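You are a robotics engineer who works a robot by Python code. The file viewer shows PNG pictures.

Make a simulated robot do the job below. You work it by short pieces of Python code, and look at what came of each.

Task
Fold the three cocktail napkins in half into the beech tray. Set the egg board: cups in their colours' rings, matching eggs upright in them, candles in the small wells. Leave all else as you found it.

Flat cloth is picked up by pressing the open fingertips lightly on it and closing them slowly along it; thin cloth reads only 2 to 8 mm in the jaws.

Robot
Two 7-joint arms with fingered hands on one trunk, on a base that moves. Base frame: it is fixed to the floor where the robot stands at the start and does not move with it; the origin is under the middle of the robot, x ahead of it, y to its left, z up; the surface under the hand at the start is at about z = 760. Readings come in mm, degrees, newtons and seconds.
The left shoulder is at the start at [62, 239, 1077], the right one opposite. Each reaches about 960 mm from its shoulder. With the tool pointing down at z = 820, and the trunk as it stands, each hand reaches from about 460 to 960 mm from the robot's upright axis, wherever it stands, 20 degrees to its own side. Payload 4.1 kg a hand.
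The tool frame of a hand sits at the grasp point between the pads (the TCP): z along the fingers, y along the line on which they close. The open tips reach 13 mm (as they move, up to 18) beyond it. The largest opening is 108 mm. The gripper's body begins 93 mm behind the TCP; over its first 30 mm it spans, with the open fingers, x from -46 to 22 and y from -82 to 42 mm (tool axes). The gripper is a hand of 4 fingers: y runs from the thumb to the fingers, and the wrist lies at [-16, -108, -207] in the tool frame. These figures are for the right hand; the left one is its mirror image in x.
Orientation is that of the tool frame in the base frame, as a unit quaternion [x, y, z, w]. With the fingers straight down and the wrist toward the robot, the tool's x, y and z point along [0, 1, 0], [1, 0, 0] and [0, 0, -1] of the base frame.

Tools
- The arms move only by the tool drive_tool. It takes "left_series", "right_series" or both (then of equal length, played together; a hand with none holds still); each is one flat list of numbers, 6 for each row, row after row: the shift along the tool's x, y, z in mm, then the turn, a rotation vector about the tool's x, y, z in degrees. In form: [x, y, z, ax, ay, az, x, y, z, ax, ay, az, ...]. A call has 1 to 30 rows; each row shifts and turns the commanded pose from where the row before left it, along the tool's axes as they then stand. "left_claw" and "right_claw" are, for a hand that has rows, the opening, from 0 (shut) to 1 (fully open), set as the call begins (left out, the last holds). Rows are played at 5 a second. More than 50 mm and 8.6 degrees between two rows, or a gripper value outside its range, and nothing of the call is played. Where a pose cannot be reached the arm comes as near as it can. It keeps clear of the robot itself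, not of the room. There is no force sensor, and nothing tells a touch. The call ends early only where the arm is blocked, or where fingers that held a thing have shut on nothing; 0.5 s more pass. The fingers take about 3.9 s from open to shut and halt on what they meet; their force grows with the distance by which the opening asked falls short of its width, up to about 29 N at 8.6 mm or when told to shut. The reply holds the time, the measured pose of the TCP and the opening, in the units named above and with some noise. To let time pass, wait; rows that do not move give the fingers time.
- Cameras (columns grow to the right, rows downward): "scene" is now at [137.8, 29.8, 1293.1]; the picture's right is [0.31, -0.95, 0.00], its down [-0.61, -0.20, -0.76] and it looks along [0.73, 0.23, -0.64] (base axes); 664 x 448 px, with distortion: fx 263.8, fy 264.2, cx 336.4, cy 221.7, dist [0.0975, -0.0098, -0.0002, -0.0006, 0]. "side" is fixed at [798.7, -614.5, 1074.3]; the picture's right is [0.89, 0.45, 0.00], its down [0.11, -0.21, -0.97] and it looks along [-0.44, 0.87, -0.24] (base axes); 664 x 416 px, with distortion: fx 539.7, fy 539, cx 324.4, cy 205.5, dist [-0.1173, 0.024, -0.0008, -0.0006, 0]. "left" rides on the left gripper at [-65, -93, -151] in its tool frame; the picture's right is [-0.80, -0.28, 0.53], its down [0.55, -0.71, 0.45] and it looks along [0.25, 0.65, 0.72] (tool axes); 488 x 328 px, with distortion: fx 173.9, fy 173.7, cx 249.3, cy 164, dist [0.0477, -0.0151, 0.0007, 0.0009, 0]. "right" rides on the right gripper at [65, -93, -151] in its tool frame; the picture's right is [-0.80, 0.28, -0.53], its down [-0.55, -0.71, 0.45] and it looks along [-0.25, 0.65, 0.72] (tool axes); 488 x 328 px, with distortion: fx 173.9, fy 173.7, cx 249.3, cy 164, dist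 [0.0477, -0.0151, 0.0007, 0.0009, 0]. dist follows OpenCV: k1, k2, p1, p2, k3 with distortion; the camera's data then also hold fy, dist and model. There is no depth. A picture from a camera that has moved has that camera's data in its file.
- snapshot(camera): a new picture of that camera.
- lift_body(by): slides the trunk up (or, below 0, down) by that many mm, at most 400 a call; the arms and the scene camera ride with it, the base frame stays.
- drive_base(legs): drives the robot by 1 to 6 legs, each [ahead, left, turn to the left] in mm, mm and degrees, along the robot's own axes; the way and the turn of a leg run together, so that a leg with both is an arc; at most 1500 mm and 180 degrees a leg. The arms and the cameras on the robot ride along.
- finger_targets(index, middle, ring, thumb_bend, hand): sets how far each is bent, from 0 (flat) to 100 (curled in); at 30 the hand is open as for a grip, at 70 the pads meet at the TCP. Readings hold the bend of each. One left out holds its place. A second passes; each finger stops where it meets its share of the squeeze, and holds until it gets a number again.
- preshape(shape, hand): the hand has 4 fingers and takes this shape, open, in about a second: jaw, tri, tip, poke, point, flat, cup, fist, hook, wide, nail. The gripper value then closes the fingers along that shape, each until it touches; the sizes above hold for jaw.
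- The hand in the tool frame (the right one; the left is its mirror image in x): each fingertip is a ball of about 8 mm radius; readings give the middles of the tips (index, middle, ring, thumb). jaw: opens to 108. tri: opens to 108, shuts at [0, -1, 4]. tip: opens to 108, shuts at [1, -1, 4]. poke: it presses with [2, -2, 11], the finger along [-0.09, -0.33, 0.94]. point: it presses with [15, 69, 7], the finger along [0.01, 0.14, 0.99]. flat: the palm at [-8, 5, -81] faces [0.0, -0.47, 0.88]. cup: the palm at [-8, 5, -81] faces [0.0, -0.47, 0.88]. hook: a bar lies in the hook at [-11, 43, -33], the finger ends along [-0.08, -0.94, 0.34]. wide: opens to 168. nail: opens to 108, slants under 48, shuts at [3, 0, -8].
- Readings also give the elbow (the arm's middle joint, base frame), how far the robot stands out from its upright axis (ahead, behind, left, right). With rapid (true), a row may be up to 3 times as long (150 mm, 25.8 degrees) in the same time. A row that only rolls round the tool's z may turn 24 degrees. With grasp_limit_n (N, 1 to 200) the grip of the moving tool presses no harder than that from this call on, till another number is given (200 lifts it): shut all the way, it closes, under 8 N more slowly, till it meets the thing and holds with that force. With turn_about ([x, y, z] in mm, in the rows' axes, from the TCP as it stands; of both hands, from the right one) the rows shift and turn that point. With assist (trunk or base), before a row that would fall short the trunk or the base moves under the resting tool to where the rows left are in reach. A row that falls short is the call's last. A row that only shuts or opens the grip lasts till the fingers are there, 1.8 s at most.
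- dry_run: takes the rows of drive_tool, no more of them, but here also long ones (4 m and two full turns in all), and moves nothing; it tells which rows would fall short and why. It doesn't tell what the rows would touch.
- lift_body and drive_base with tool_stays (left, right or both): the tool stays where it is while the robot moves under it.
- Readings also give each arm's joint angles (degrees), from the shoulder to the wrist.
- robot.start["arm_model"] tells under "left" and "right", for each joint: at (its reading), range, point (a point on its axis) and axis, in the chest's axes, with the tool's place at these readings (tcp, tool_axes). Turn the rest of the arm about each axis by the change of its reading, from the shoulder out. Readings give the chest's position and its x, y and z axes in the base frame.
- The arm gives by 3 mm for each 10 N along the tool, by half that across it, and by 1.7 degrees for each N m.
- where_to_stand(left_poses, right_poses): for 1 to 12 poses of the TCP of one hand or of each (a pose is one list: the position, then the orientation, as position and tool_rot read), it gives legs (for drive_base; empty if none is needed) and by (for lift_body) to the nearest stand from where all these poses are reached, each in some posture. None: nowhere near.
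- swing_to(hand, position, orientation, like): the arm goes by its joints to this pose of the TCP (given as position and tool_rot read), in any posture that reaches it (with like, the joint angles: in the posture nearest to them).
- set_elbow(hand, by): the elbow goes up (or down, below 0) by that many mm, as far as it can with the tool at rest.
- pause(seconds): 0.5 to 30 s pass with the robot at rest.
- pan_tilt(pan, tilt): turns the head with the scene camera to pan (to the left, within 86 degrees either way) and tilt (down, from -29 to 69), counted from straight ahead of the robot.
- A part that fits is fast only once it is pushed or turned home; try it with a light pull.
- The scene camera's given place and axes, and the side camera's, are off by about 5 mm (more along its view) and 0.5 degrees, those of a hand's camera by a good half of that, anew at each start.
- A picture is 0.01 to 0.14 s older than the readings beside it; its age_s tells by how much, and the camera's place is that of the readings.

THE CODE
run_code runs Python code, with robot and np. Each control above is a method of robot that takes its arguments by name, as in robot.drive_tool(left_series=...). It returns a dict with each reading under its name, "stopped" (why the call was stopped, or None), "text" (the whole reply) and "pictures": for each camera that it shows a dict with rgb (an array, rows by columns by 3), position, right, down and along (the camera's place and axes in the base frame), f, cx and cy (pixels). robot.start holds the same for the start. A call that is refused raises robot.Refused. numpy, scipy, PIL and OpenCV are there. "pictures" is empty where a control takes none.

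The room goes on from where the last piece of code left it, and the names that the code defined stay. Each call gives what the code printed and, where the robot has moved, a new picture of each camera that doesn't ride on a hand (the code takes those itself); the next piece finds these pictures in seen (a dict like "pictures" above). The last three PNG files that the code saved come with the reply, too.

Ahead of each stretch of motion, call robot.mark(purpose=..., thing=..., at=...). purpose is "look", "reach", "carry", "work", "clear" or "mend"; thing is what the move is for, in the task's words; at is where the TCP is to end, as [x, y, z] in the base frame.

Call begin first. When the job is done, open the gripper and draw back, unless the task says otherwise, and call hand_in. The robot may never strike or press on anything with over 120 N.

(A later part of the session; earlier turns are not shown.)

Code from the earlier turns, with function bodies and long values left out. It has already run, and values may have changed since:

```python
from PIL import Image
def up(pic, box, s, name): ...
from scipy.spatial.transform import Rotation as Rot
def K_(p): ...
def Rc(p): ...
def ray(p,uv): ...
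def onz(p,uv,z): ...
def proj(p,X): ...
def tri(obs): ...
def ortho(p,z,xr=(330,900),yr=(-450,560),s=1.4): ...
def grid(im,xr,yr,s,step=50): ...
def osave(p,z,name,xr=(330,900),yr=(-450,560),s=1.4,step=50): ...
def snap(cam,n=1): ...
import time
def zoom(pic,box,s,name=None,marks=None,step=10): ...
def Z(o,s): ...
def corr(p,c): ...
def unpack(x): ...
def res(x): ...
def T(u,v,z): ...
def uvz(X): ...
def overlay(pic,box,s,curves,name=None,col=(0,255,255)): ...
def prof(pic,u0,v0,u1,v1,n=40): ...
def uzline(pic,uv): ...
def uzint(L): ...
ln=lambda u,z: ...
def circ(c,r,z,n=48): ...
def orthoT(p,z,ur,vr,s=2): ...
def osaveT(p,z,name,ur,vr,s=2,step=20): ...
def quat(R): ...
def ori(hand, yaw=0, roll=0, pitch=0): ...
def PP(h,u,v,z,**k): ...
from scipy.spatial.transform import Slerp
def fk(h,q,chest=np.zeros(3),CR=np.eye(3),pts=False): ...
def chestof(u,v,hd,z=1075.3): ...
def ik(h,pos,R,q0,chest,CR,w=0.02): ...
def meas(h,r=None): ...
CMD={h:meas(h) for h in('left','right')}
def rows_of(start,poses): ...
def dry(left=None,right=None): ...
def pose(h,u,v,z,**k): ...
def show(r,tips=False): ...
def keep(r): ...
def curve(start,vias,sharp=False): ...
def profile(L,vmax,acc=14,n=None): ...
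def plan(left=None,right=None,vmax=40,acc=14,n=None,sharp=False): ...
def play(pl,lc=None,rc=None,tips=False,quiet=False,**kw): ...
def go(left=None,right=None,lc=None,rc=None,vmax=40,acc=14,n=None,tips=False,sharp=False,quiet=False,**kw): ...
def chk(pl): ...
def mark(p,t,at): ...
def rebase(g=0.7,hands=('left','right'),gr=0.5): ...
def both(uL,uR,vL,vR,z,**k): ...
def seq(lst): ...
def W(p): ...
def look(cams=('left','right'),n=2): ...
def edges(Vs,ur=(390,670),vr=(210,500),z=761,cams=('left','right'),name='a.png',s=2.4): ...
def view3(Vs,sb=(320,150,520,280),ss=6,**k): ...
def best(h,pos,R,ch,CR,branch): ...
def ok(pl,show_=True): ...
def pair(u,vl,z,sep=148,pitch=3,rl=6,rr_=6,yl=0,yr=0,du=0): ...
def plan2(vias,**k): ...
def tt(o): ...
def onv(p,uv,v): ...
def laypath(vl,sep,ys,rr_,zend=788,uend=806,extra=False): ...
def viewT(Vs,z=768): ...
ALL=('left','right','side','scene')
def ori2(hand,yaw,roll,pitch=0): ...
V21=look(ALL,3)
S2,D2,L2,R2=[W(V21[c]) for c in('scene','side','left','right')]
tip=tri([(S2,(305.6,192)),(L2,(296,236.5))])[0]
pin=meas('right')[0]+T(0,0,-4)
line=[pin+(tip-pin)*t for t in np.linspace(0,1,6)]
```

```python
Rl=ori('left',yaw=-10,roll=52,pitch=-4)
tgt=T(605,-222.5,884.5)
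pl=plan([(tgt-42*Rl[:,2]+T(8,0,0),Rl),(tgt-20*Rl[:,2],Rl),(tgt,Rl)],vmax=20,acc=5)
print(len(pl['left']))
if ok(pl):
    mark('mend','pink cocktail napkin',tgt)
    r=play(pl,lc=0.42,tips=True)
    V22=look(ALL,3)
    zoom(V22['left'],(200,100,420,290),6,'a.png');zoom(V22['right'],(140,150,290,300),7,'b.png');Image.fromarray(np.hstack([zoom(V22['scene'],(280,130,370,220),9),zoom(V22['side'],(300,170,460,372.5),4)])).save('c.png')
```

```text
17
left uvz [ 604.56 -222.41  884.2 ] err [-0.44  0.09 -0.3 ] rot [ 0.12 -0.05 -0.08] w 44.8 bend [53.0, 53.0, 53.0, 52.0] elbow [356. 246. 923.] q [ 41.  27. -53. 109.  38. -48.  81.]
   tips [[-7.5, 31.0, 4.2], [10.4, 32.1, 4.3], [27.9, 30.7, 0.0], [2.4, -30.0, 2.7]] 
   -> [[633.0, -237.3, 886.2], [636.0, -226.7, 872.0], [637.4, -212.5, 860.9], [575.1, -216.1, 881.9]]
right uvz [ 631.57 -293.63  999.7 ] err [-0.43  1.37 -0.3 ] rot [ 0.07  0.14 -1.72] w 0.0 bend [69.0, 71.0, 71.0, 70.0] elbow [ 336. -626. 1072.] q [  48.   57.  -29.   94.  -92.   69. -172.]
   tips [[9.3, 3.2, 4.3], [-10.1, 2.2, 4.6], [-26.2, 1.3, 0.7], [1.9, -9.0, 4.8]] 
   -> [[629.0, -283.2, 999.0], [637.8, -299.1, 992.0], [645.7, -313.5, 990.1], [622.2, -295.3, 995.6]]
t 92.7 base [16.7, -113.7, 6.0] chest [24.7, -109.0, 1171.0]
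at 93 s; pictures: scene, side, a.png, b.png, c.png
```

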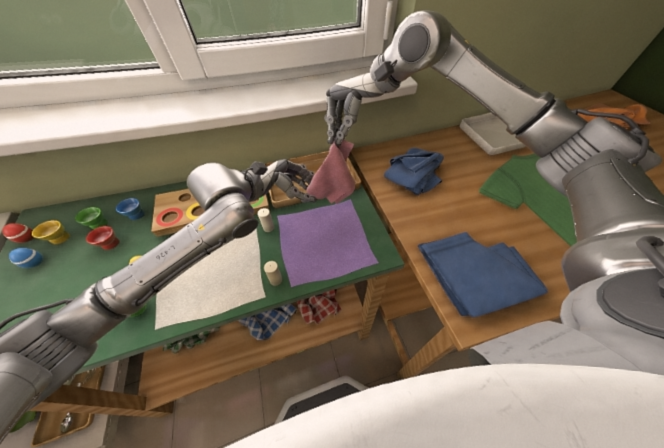

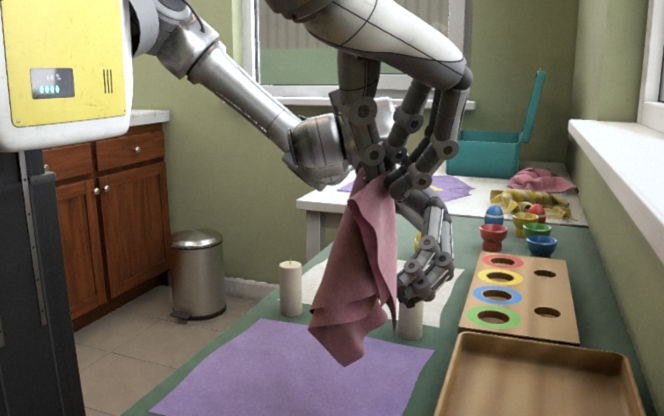

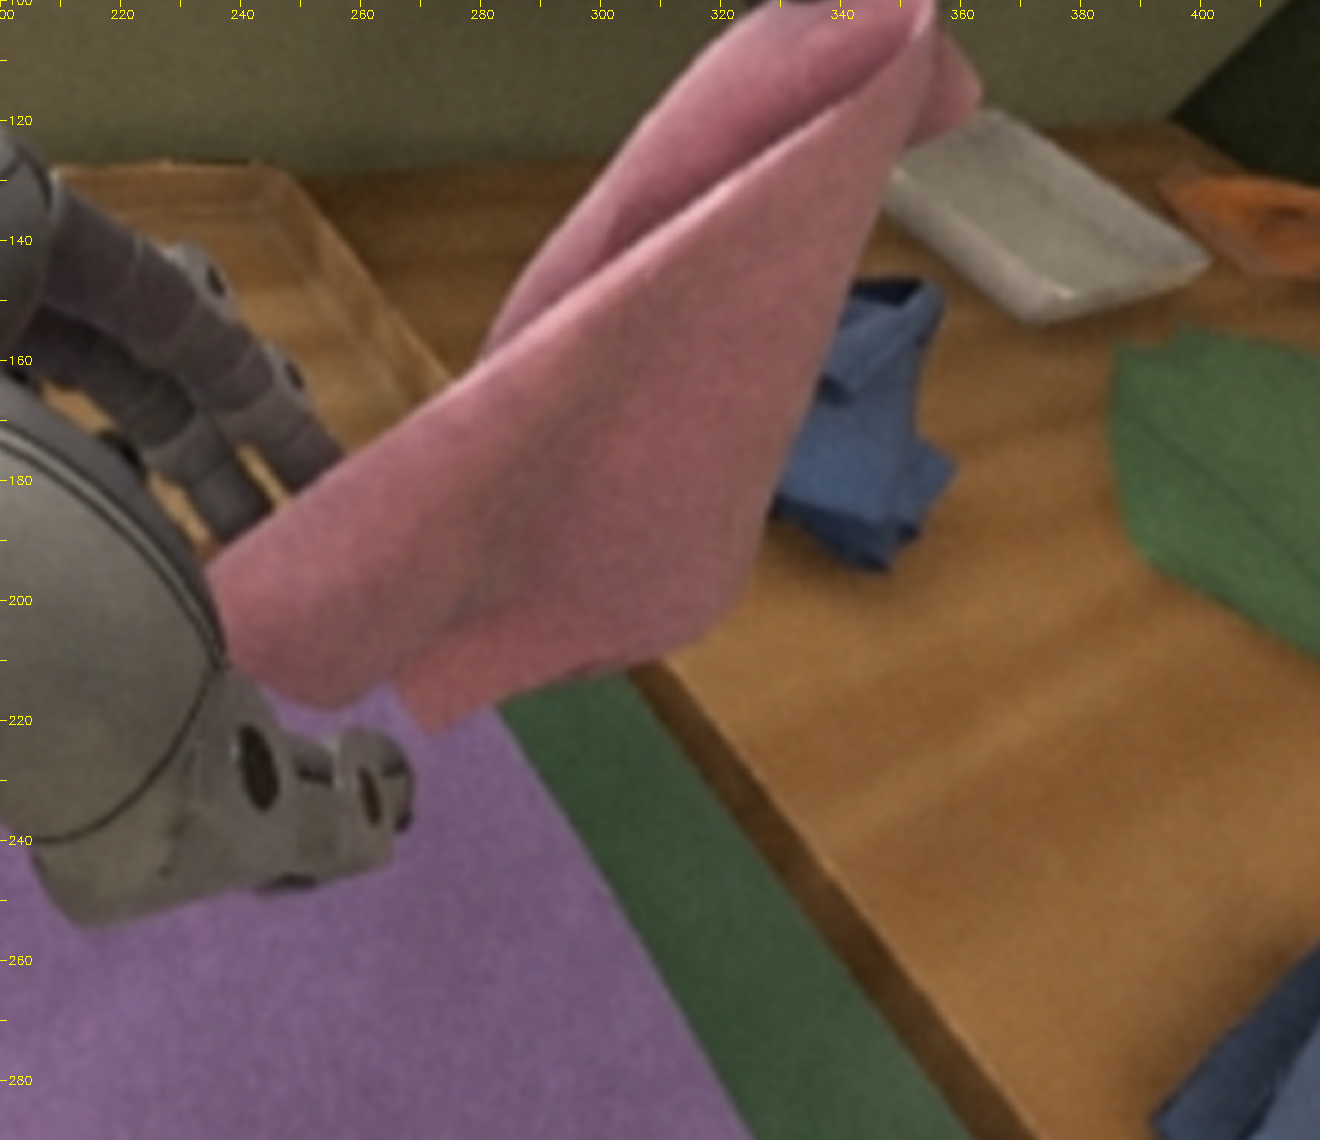

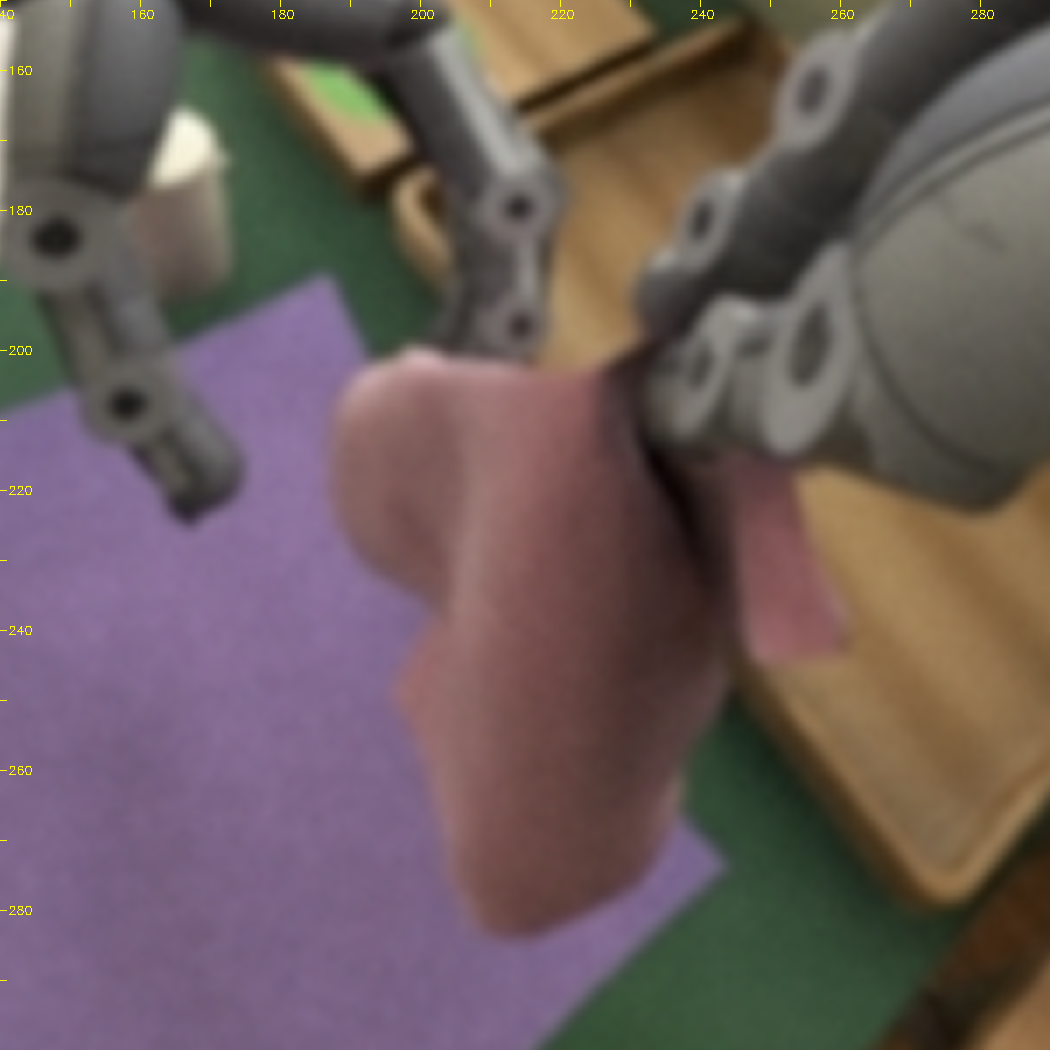

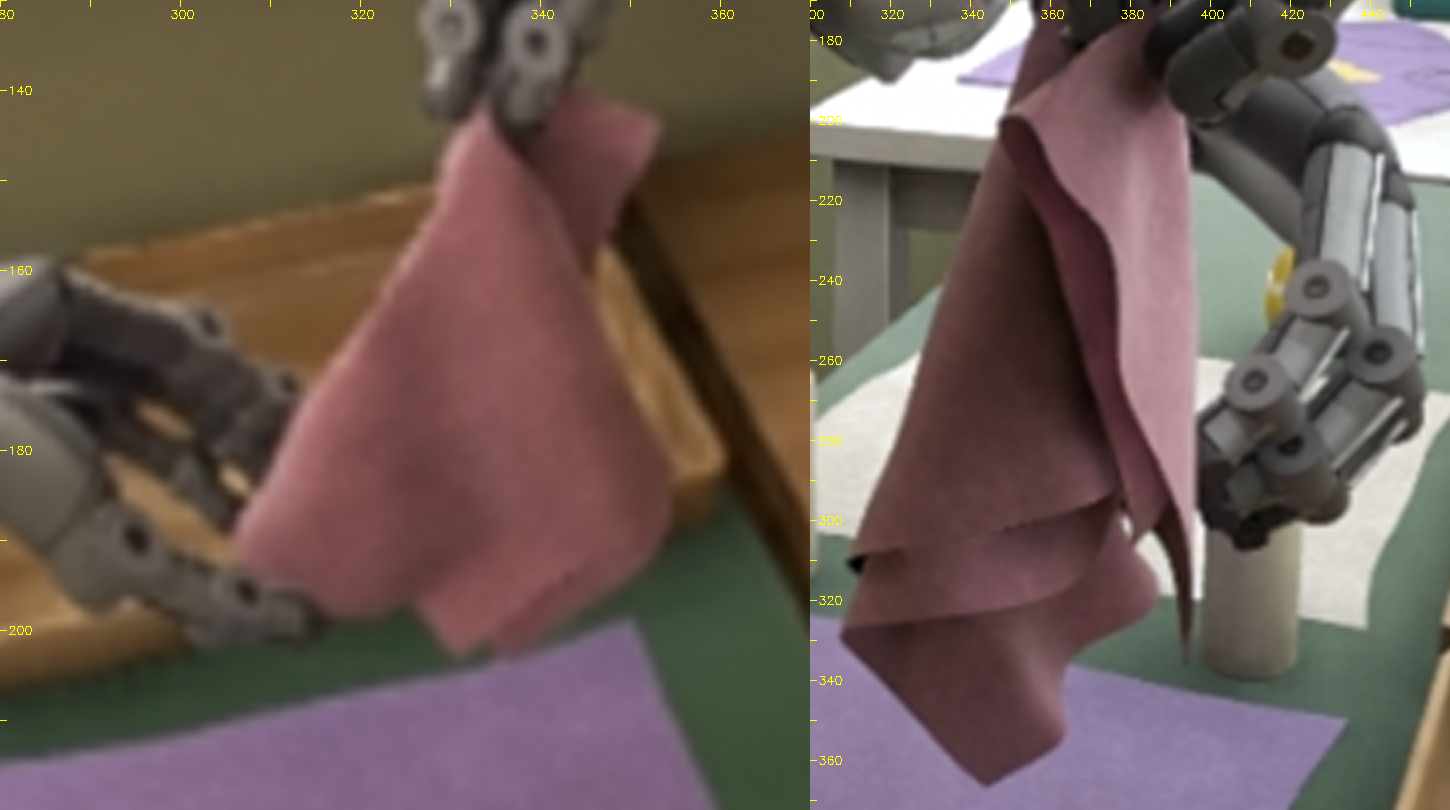

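```python
p,R=CMD['left']
r=play({'left':[(p+T(2,0,0)*t,R) for t in (.3,.6,1,1,1,1,1,1,1)]},lc=0,tips=True,grasp_limit_n=18)
V23=look(ALL,2)
zoom(V23['left'],(200,100,420,290),6,'a.png');zoom(V23['right'],(140,150,290,300),7,'b.png');Image.fromarray(np.hstack([zoom(V23['scene'],(280,130,370,220),9),zoom(V23['side'],(300,170,460,372.5),4)])).save('c.png')
```

```text
left uvz [ 607.37 -222.51  884.2 ] err [ 0.37 -0.01 -0.3 ] rot [ 0.02 -0.18 -0.19] w 0.0 bend [70.0, 70.0, 72.0, 70.0] elbow [357. 246. 924.] q [ 41.  27. -53. 109.  38. -47.  81.]
   tips [[-12.1, -0.6, 3.7], [7.3, 3.5, 6.2], [27.4, -0.3, -0.3], [-1.0, -9.0, 4.3]] 
   -> [[604.7, -232.5, 891.5], [610.3, -223.6, 874.5], [610.2, -205.6, 862.8], [597.6, -224.3, 882.7]]
right uvz [ 631.47 -293.61  999.6 ] err [-0.53  1.39 -0.4 ] rot [ 0.07  0.14 -1.72] w 0.0 bend [69.0, 71.0, 71.0, 70.0] elbow [ 336. -626. 1072.] q [  48.   57.  -29.   94.  -92.   69. -172.]
   tips [[9.3, 3.2, 4.3], [-10.1, 2.2, 4.6], [-26.2, 1.3, 0.7], [1.9, -9.0, 4.8]] 
   -> [[628.9, -283.2, 998.9], [637.7, -299.1, 991.9], [645.6, -313.5, 990.0], [622.1, -295.3, 995.5]]
t 96.8 base [16.7, -113.7, 6.0] chest [24.7, -109.0, 1171.0]
at 97 s; pictures: scene, side, a.png, b.png, c.png
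```

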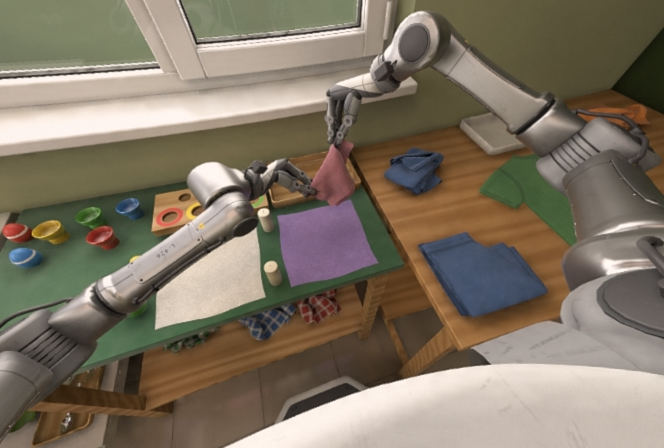

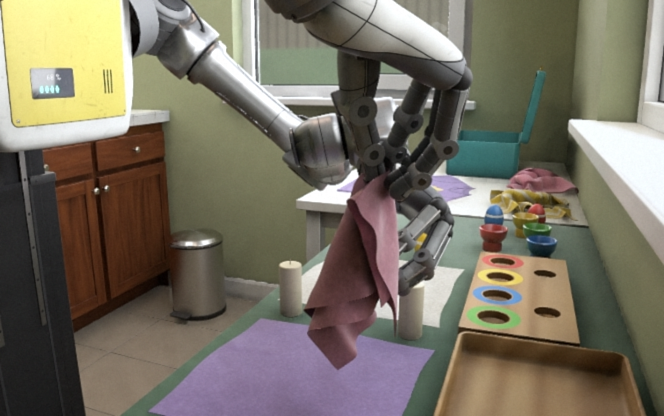

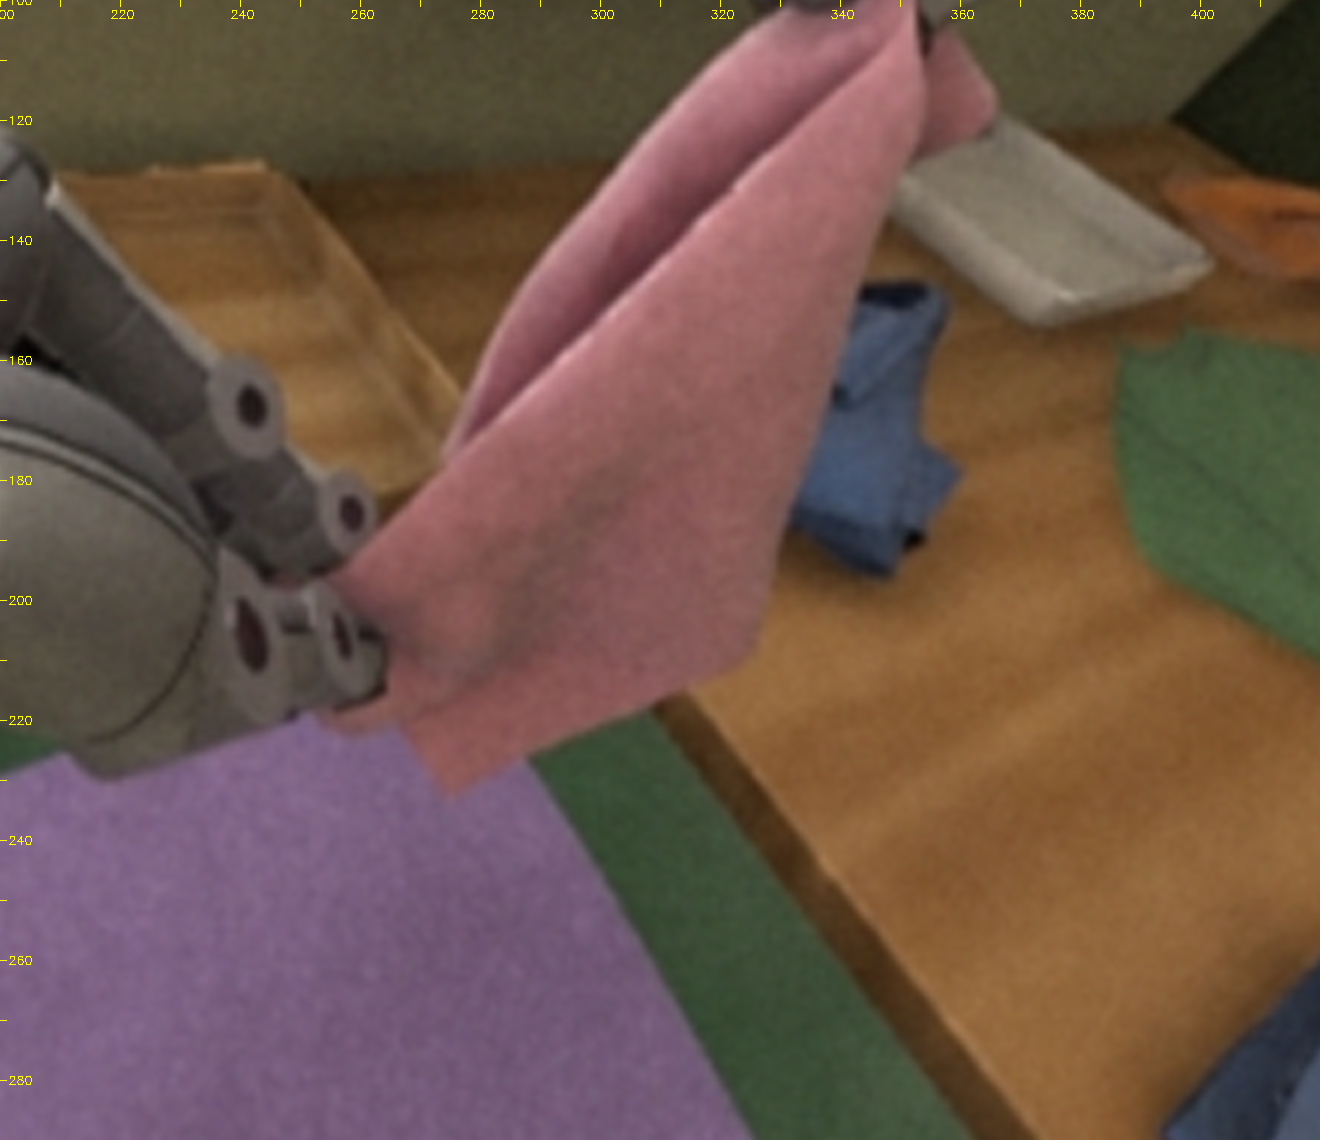

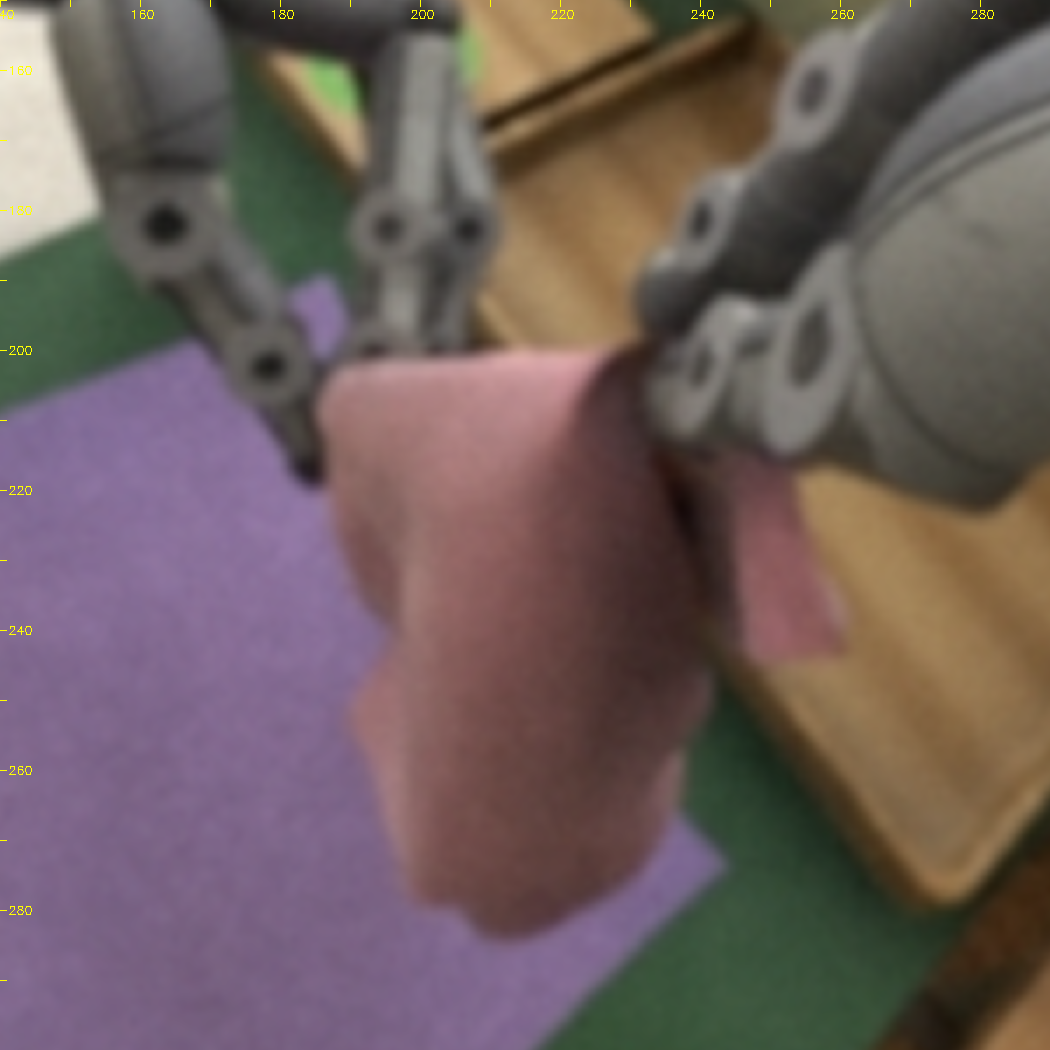

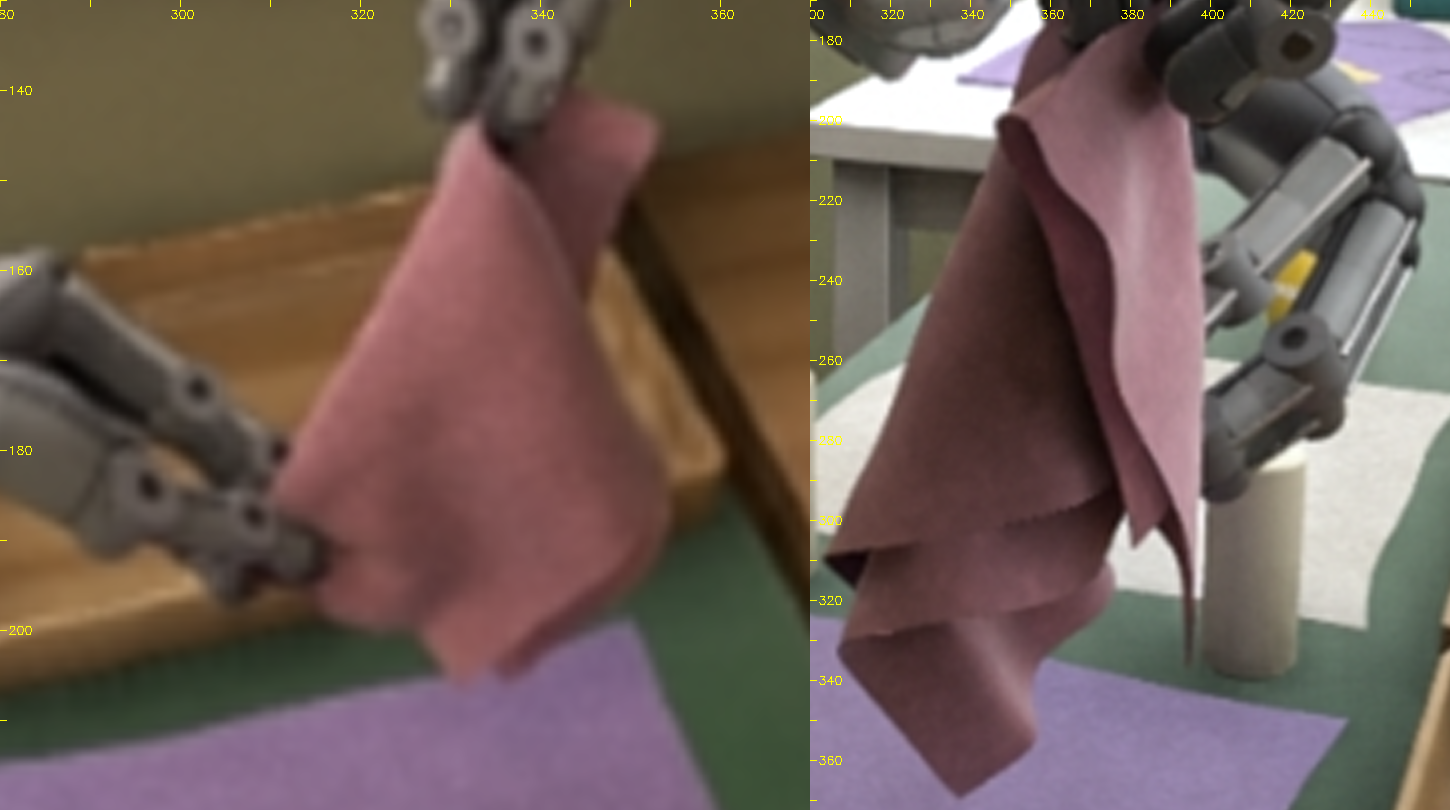

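```python
pL,RL=CMD['left'];pR,RR_=CMD['right']
d0=uvz(pL-pR);m0=uvz((pL+pR)/2);d1=np.array([0,140.,0]);m1=np.array([655,-236,925.])
RL1=ori('left',roll=5,pitch=2);RR1=ori('right',roll=3,yaw=16,pitch=2)
sl=lambda A,B,t:Slerp([0,1],Rot.from_matrix([A,B]))(t).as_matrix()
pl={'left':[],'right':[]}
for t in profile(200,14,4):
    t=min(t,1.0); d=d0*(1-t)+d1*t; d=d/np.linalg.norm(d)*(np.linalg.norm(d0)*(1-t)+140*t); m=m0*(1-t)+m1*t+np.array([0,0,14*np.sin(np.pi*t)])
    pl['left'].append((T(*(m+d/2)),sl(RL,RL1,t)));pl['right'].append((T(*(m-d/2)),sl(RR_,RR1,t)))
print(len(pl['left']))
if ok(pl):
    mark('carry','pink cocktail napkin',pl['right'][-1][0])
    r=play(pl)
    time.sleep(1)
    V24=look(ALL,3)
    Image.fromarray(np.hstack([zoom(V24['left'],(220,80,488,328),3),zoom(V24['right'],(60,80,310,328),3)])).save('b.png');zoom(V24['side'],(300,160,560,416),4,'c.png');zoom(V24['scene'],(240,120,380,240),9,'a.png');
```

```text
18
left uvz [ 655.04 -165.98  924.8 ] err [ 0.04  0.02 -0.2 ] rot [ 0.27 -0.11 -0.15] w 0.0 bend [70.0, 70.0, 72.0, 70.0] elbow [ 451.  190. 1048.] q [ 66.  25. -65. 107.  31. -93.  87.]
right uvz [ 654.27 -308.18  923.8 ] err [-0.73 -2.18 -1.2 ] rot [ 0.08  0.14 -1.39] w 0.0 bend [69.0, 71.0, 71.0, 70.0] elbow [ 343. -621. 1075.] q [  50.   57.  -38.  103. -123.   70. -146.]
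t 101.8 base [16.7, -113.7, 6.0] chest [25.0, -109.3, 1170.1]
at 102 s; pictures: scene, side, b.png, c.png, a.png
```

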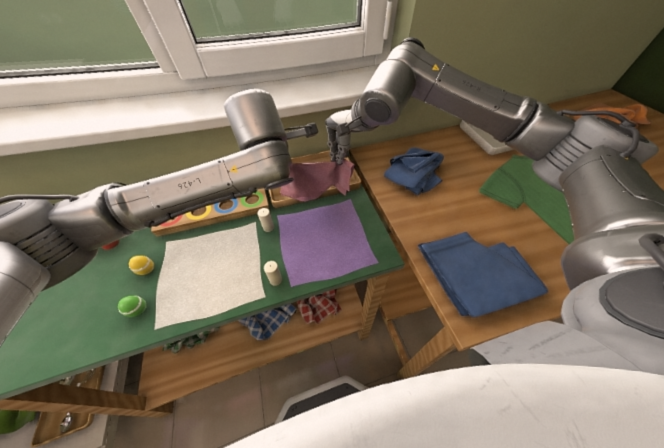

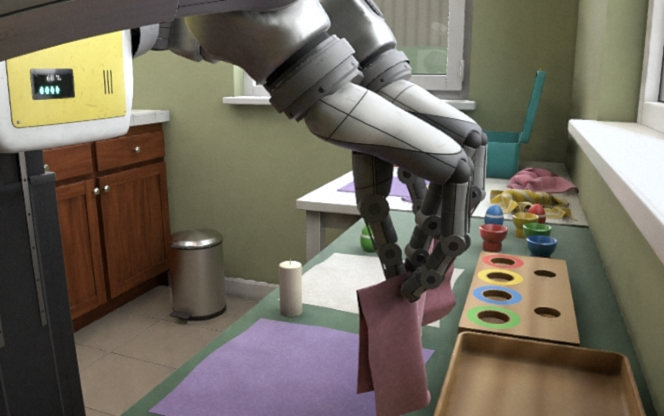

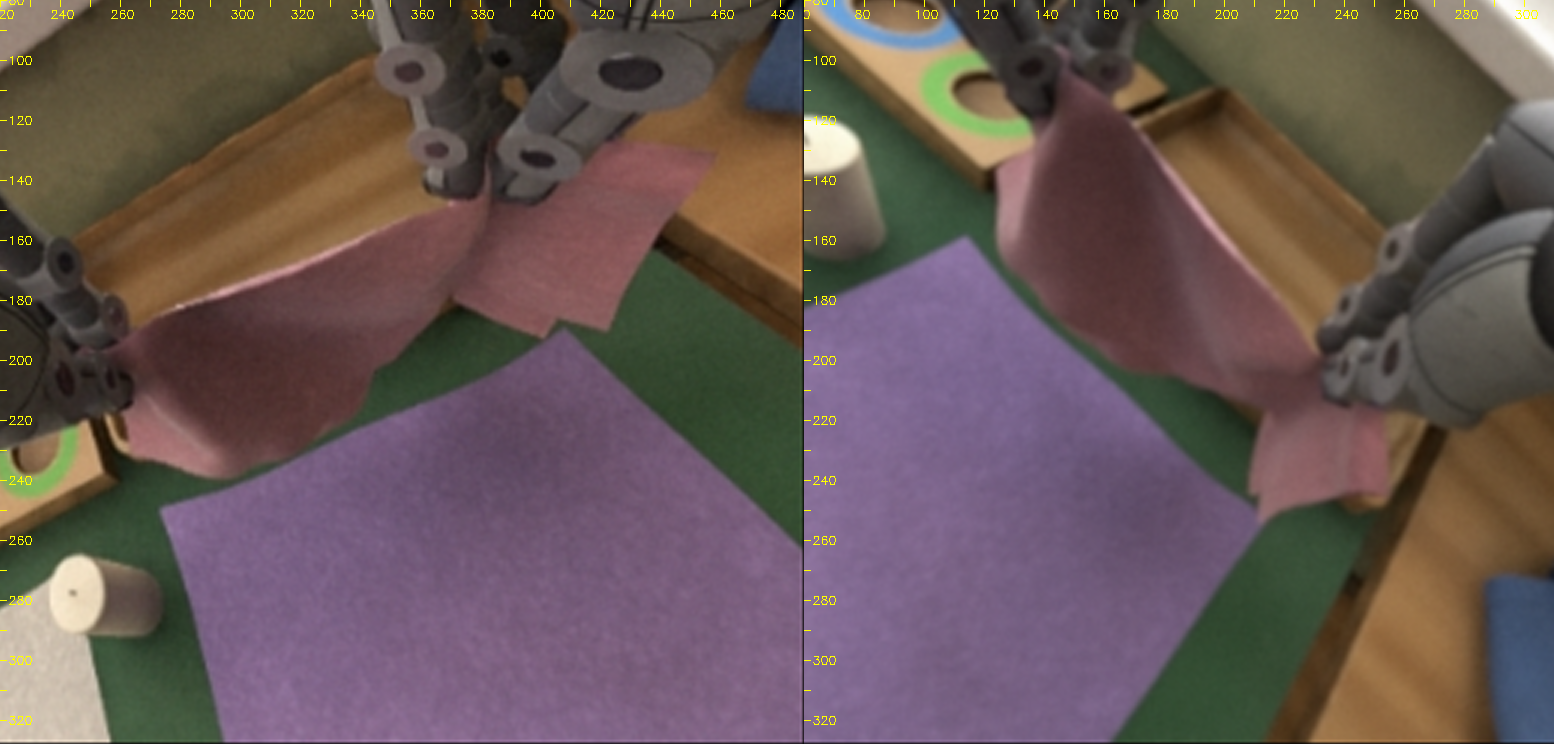

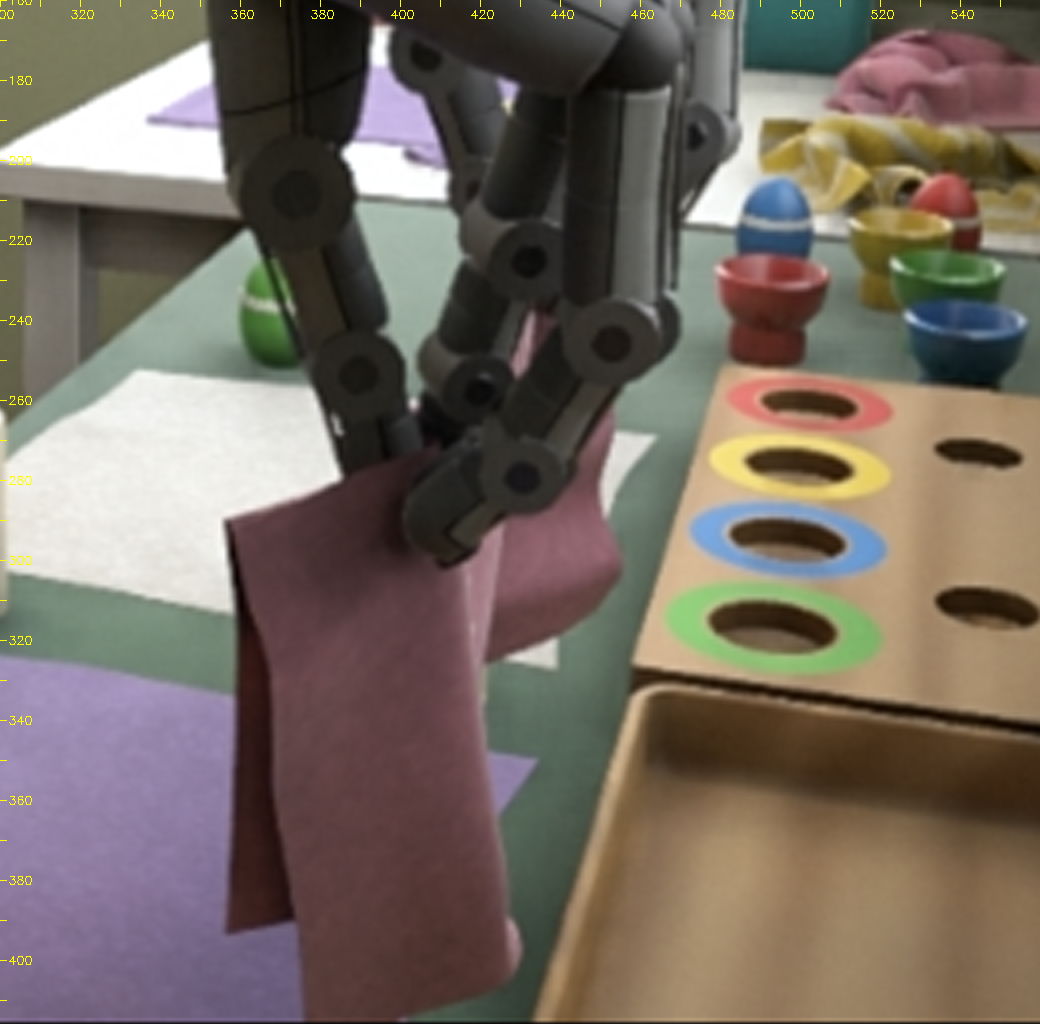

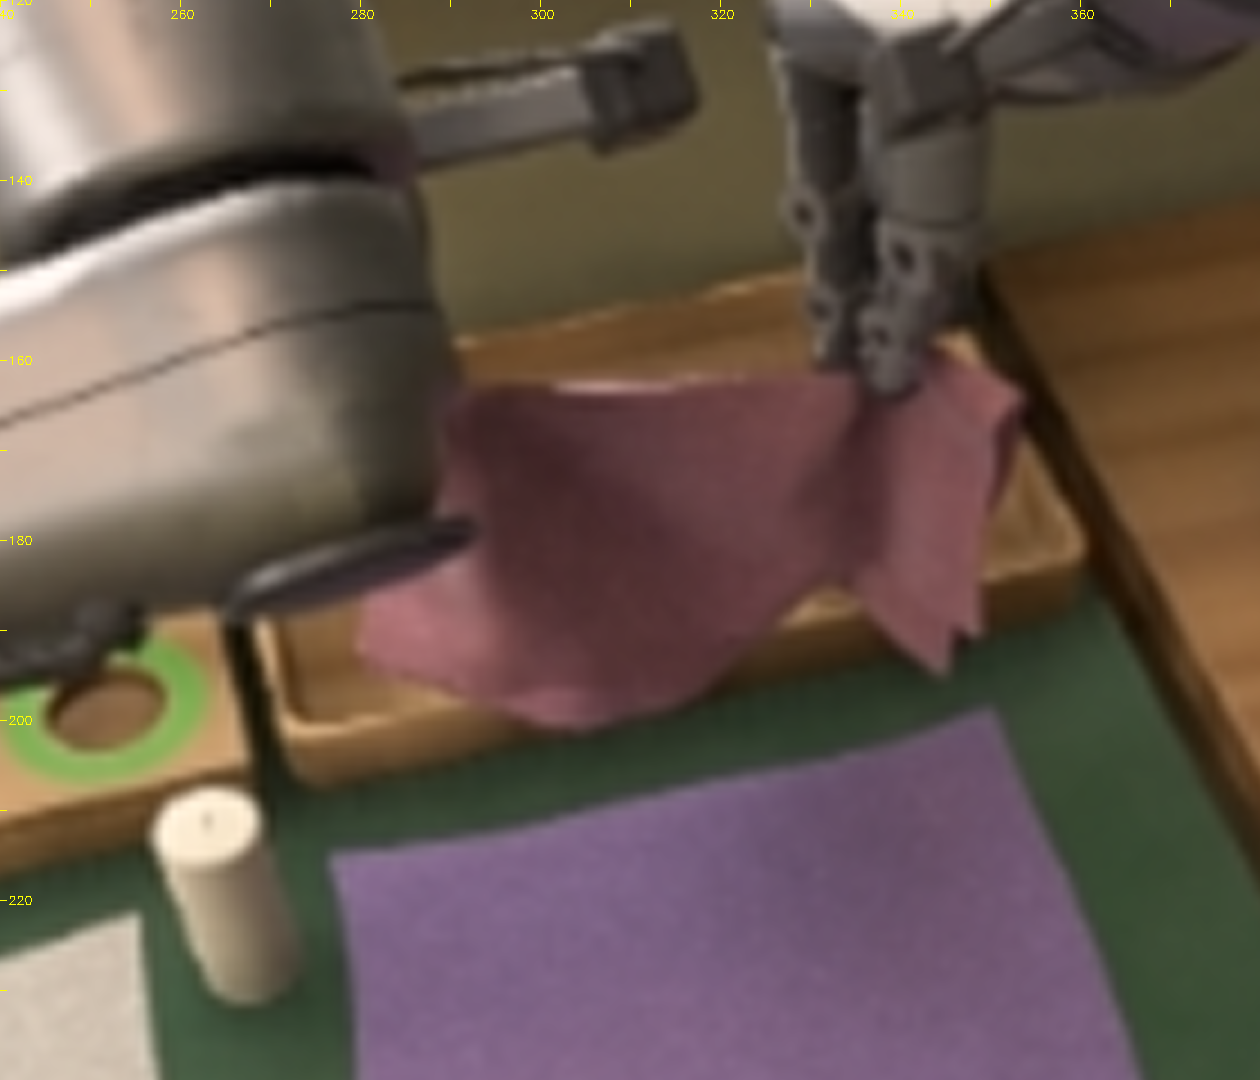

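```python
rebase(0.9,gr=0.9)
S2,D2,L2,R2=[W(V24[c]) for c in('scene','side','left','right')]
print('nearR',tt([(S2,(348.5,190.7)),(D2,(357,393)),(L2,(423,190))]),tt([(S2,(345,195)),(L2,(401,192))]))
print('UR',tt([(S2,(353.3,164.5)),(D2,(356.3,290)),(L2,(458.5,131))]))
print('LL',tt([(S2,(279.5,192)),(L2,(263,232))]), tt([(S2,(279.5,192)),(R2,(124,137))]))
pa,pb=meas('left')[0],meas('right')[0]
ln_=[[pa+(pb-pa)*t+T(0,0,dz) for t in np.linspace(0,1,20)] for dz in(0,-10,-20)]
Image.fromarray(np.hstack([overlay(L2,(230,110,420,260),4,ln_),overlay(R2,(100,90,270,240),4,ln_)])).save('a.png');overlay(S2,(270,140,370,210),12,ln_,'b.png');
```

```text
nearR (array([ 621.4, -327.6,  825.9]), [[0.4, 0.4], [1.0, -1.0], [-0.7, -0.2]]) (array([ 637.6, -321.9,  794.9]), [[-0.1, 0.0], [0.1, -0.1]])
UR (array([ 622.3, -336.7,  918.6]), [[0.2, -0.0], [1.7, -0.5], [1.2, 1.1]])
LL (array([ 648.3, -140.7,  854.8]), [[0.2, 0.1], [-0.5, -0.1]]) (array([ 649.5, -141.3,  851.7]), [[0.6, 0.6], [0.3, -1.6]])
at 102 s; pictures: a.png, b.png
```

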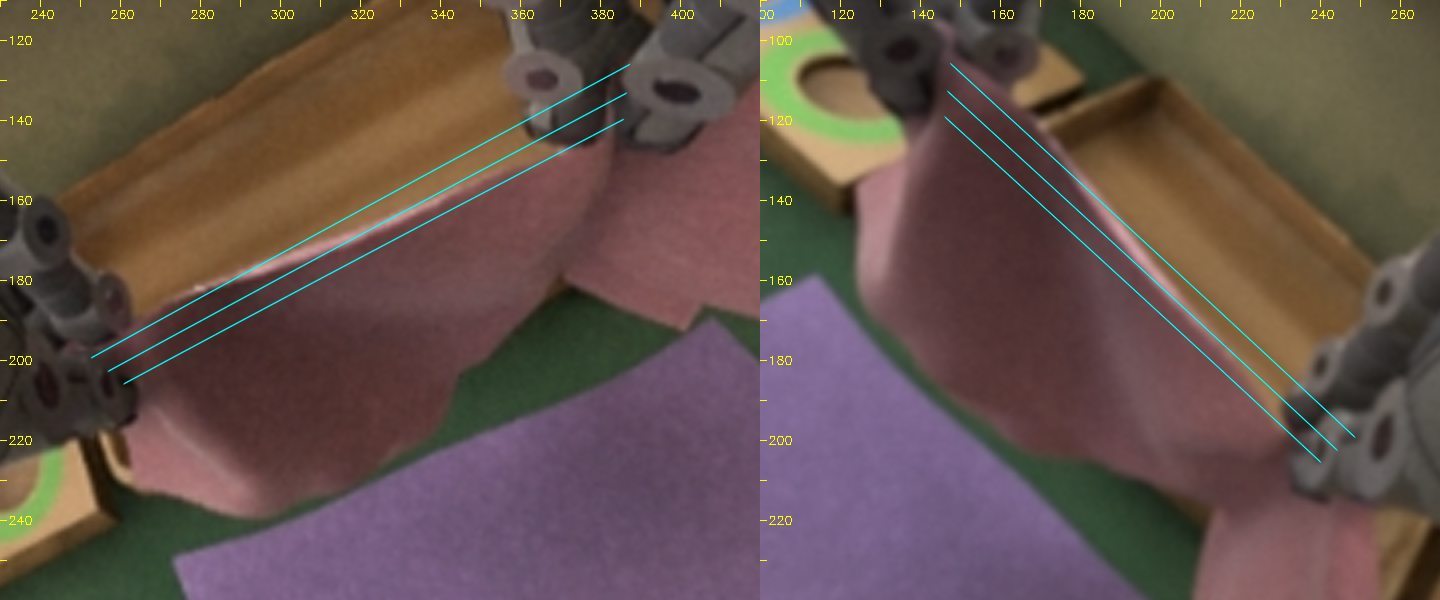

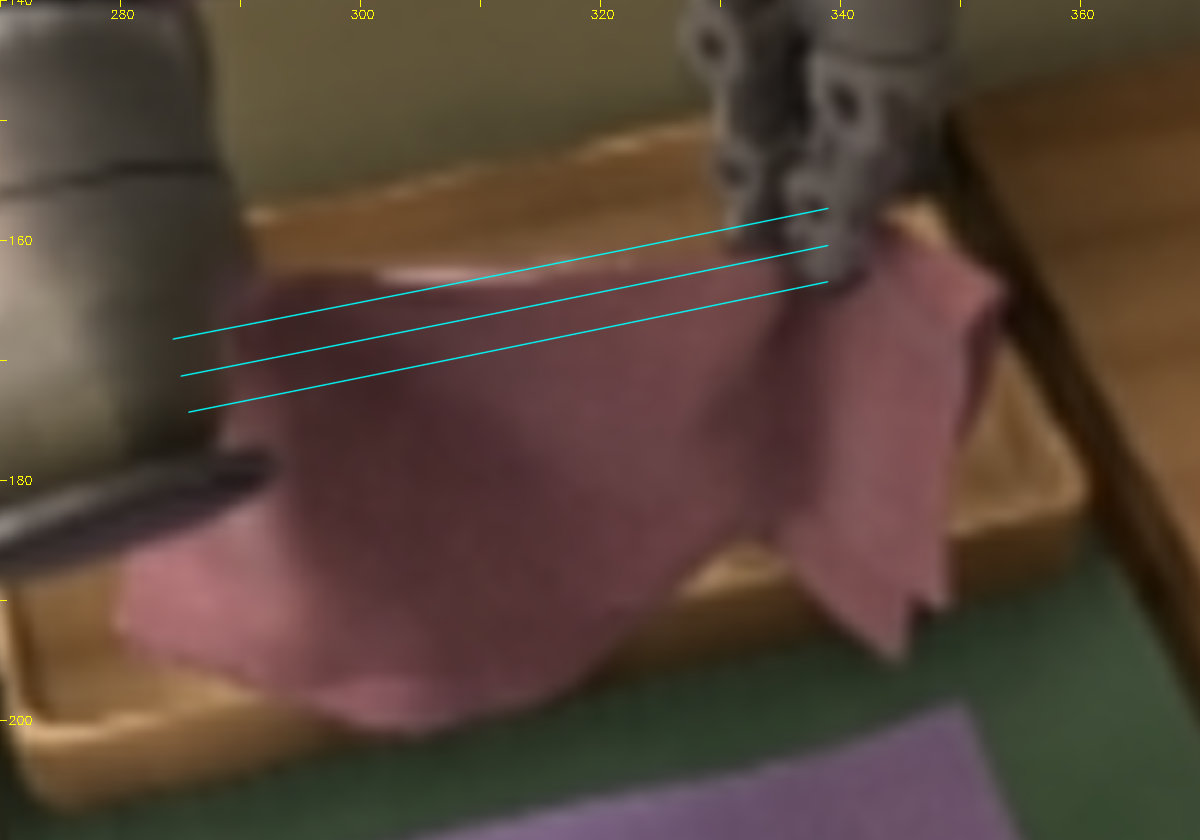

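```python
k=dict(sep=152,yr=16,rl=5,rr_=3,pitch=2)
pl=plan2([pair(690,-160,930,**{**k,'sep':147}),pair(712,-157,918,**k)],vmax=12,acc=4)
if ok(pl):
    mark('carry','pink cocktail napkin',pl['right'][-1][0])
    r=play(pl); time.sleep(1)
    V25=look(ALL,3)
    def viewH(Vs):
        Image.fromarray(np.hstack([zoom(Vs['left'],(220,80,488,328),3),zoom(Vs['right'],(60,80,310,328),3)])).save('b.png');zoom(Vs['side'],(380,200,640,416),4,'c.png');zoom(Vs['scene'],(255,130,375,220),11,'a.png')
    viewH(V25)
```

```text
left uvz [ 712.16 -157.3   918.3 ] err [ 0.16 -0.3   0.3 ] rot [-0.06  0.08  0.24] w 0.0 bend [70.0, 70.0, 72.0, 70.0] elbow [ 456.  183. 1055.] q [ 67.  24. -64.  96.  33. -85.  82.]
right uvz [ 711.85 -308.5   918.4 ] err [-0.15  0.5   0.4 ] rot [ 0.02 -0.14 -0.41] w 0.0 bend [69.0, 71.0, 71.0, 70.0] elbow [ 369. -596. 1074.] q [  53.   53.  -40.   90. -121.   66. -154.]
t 104.5 base [16.7, -113.7, 6.0] chest [25.4, -109.0, 1170.1]
at 105 s; pictures: scene, side, b.png, c.png, a.png
```

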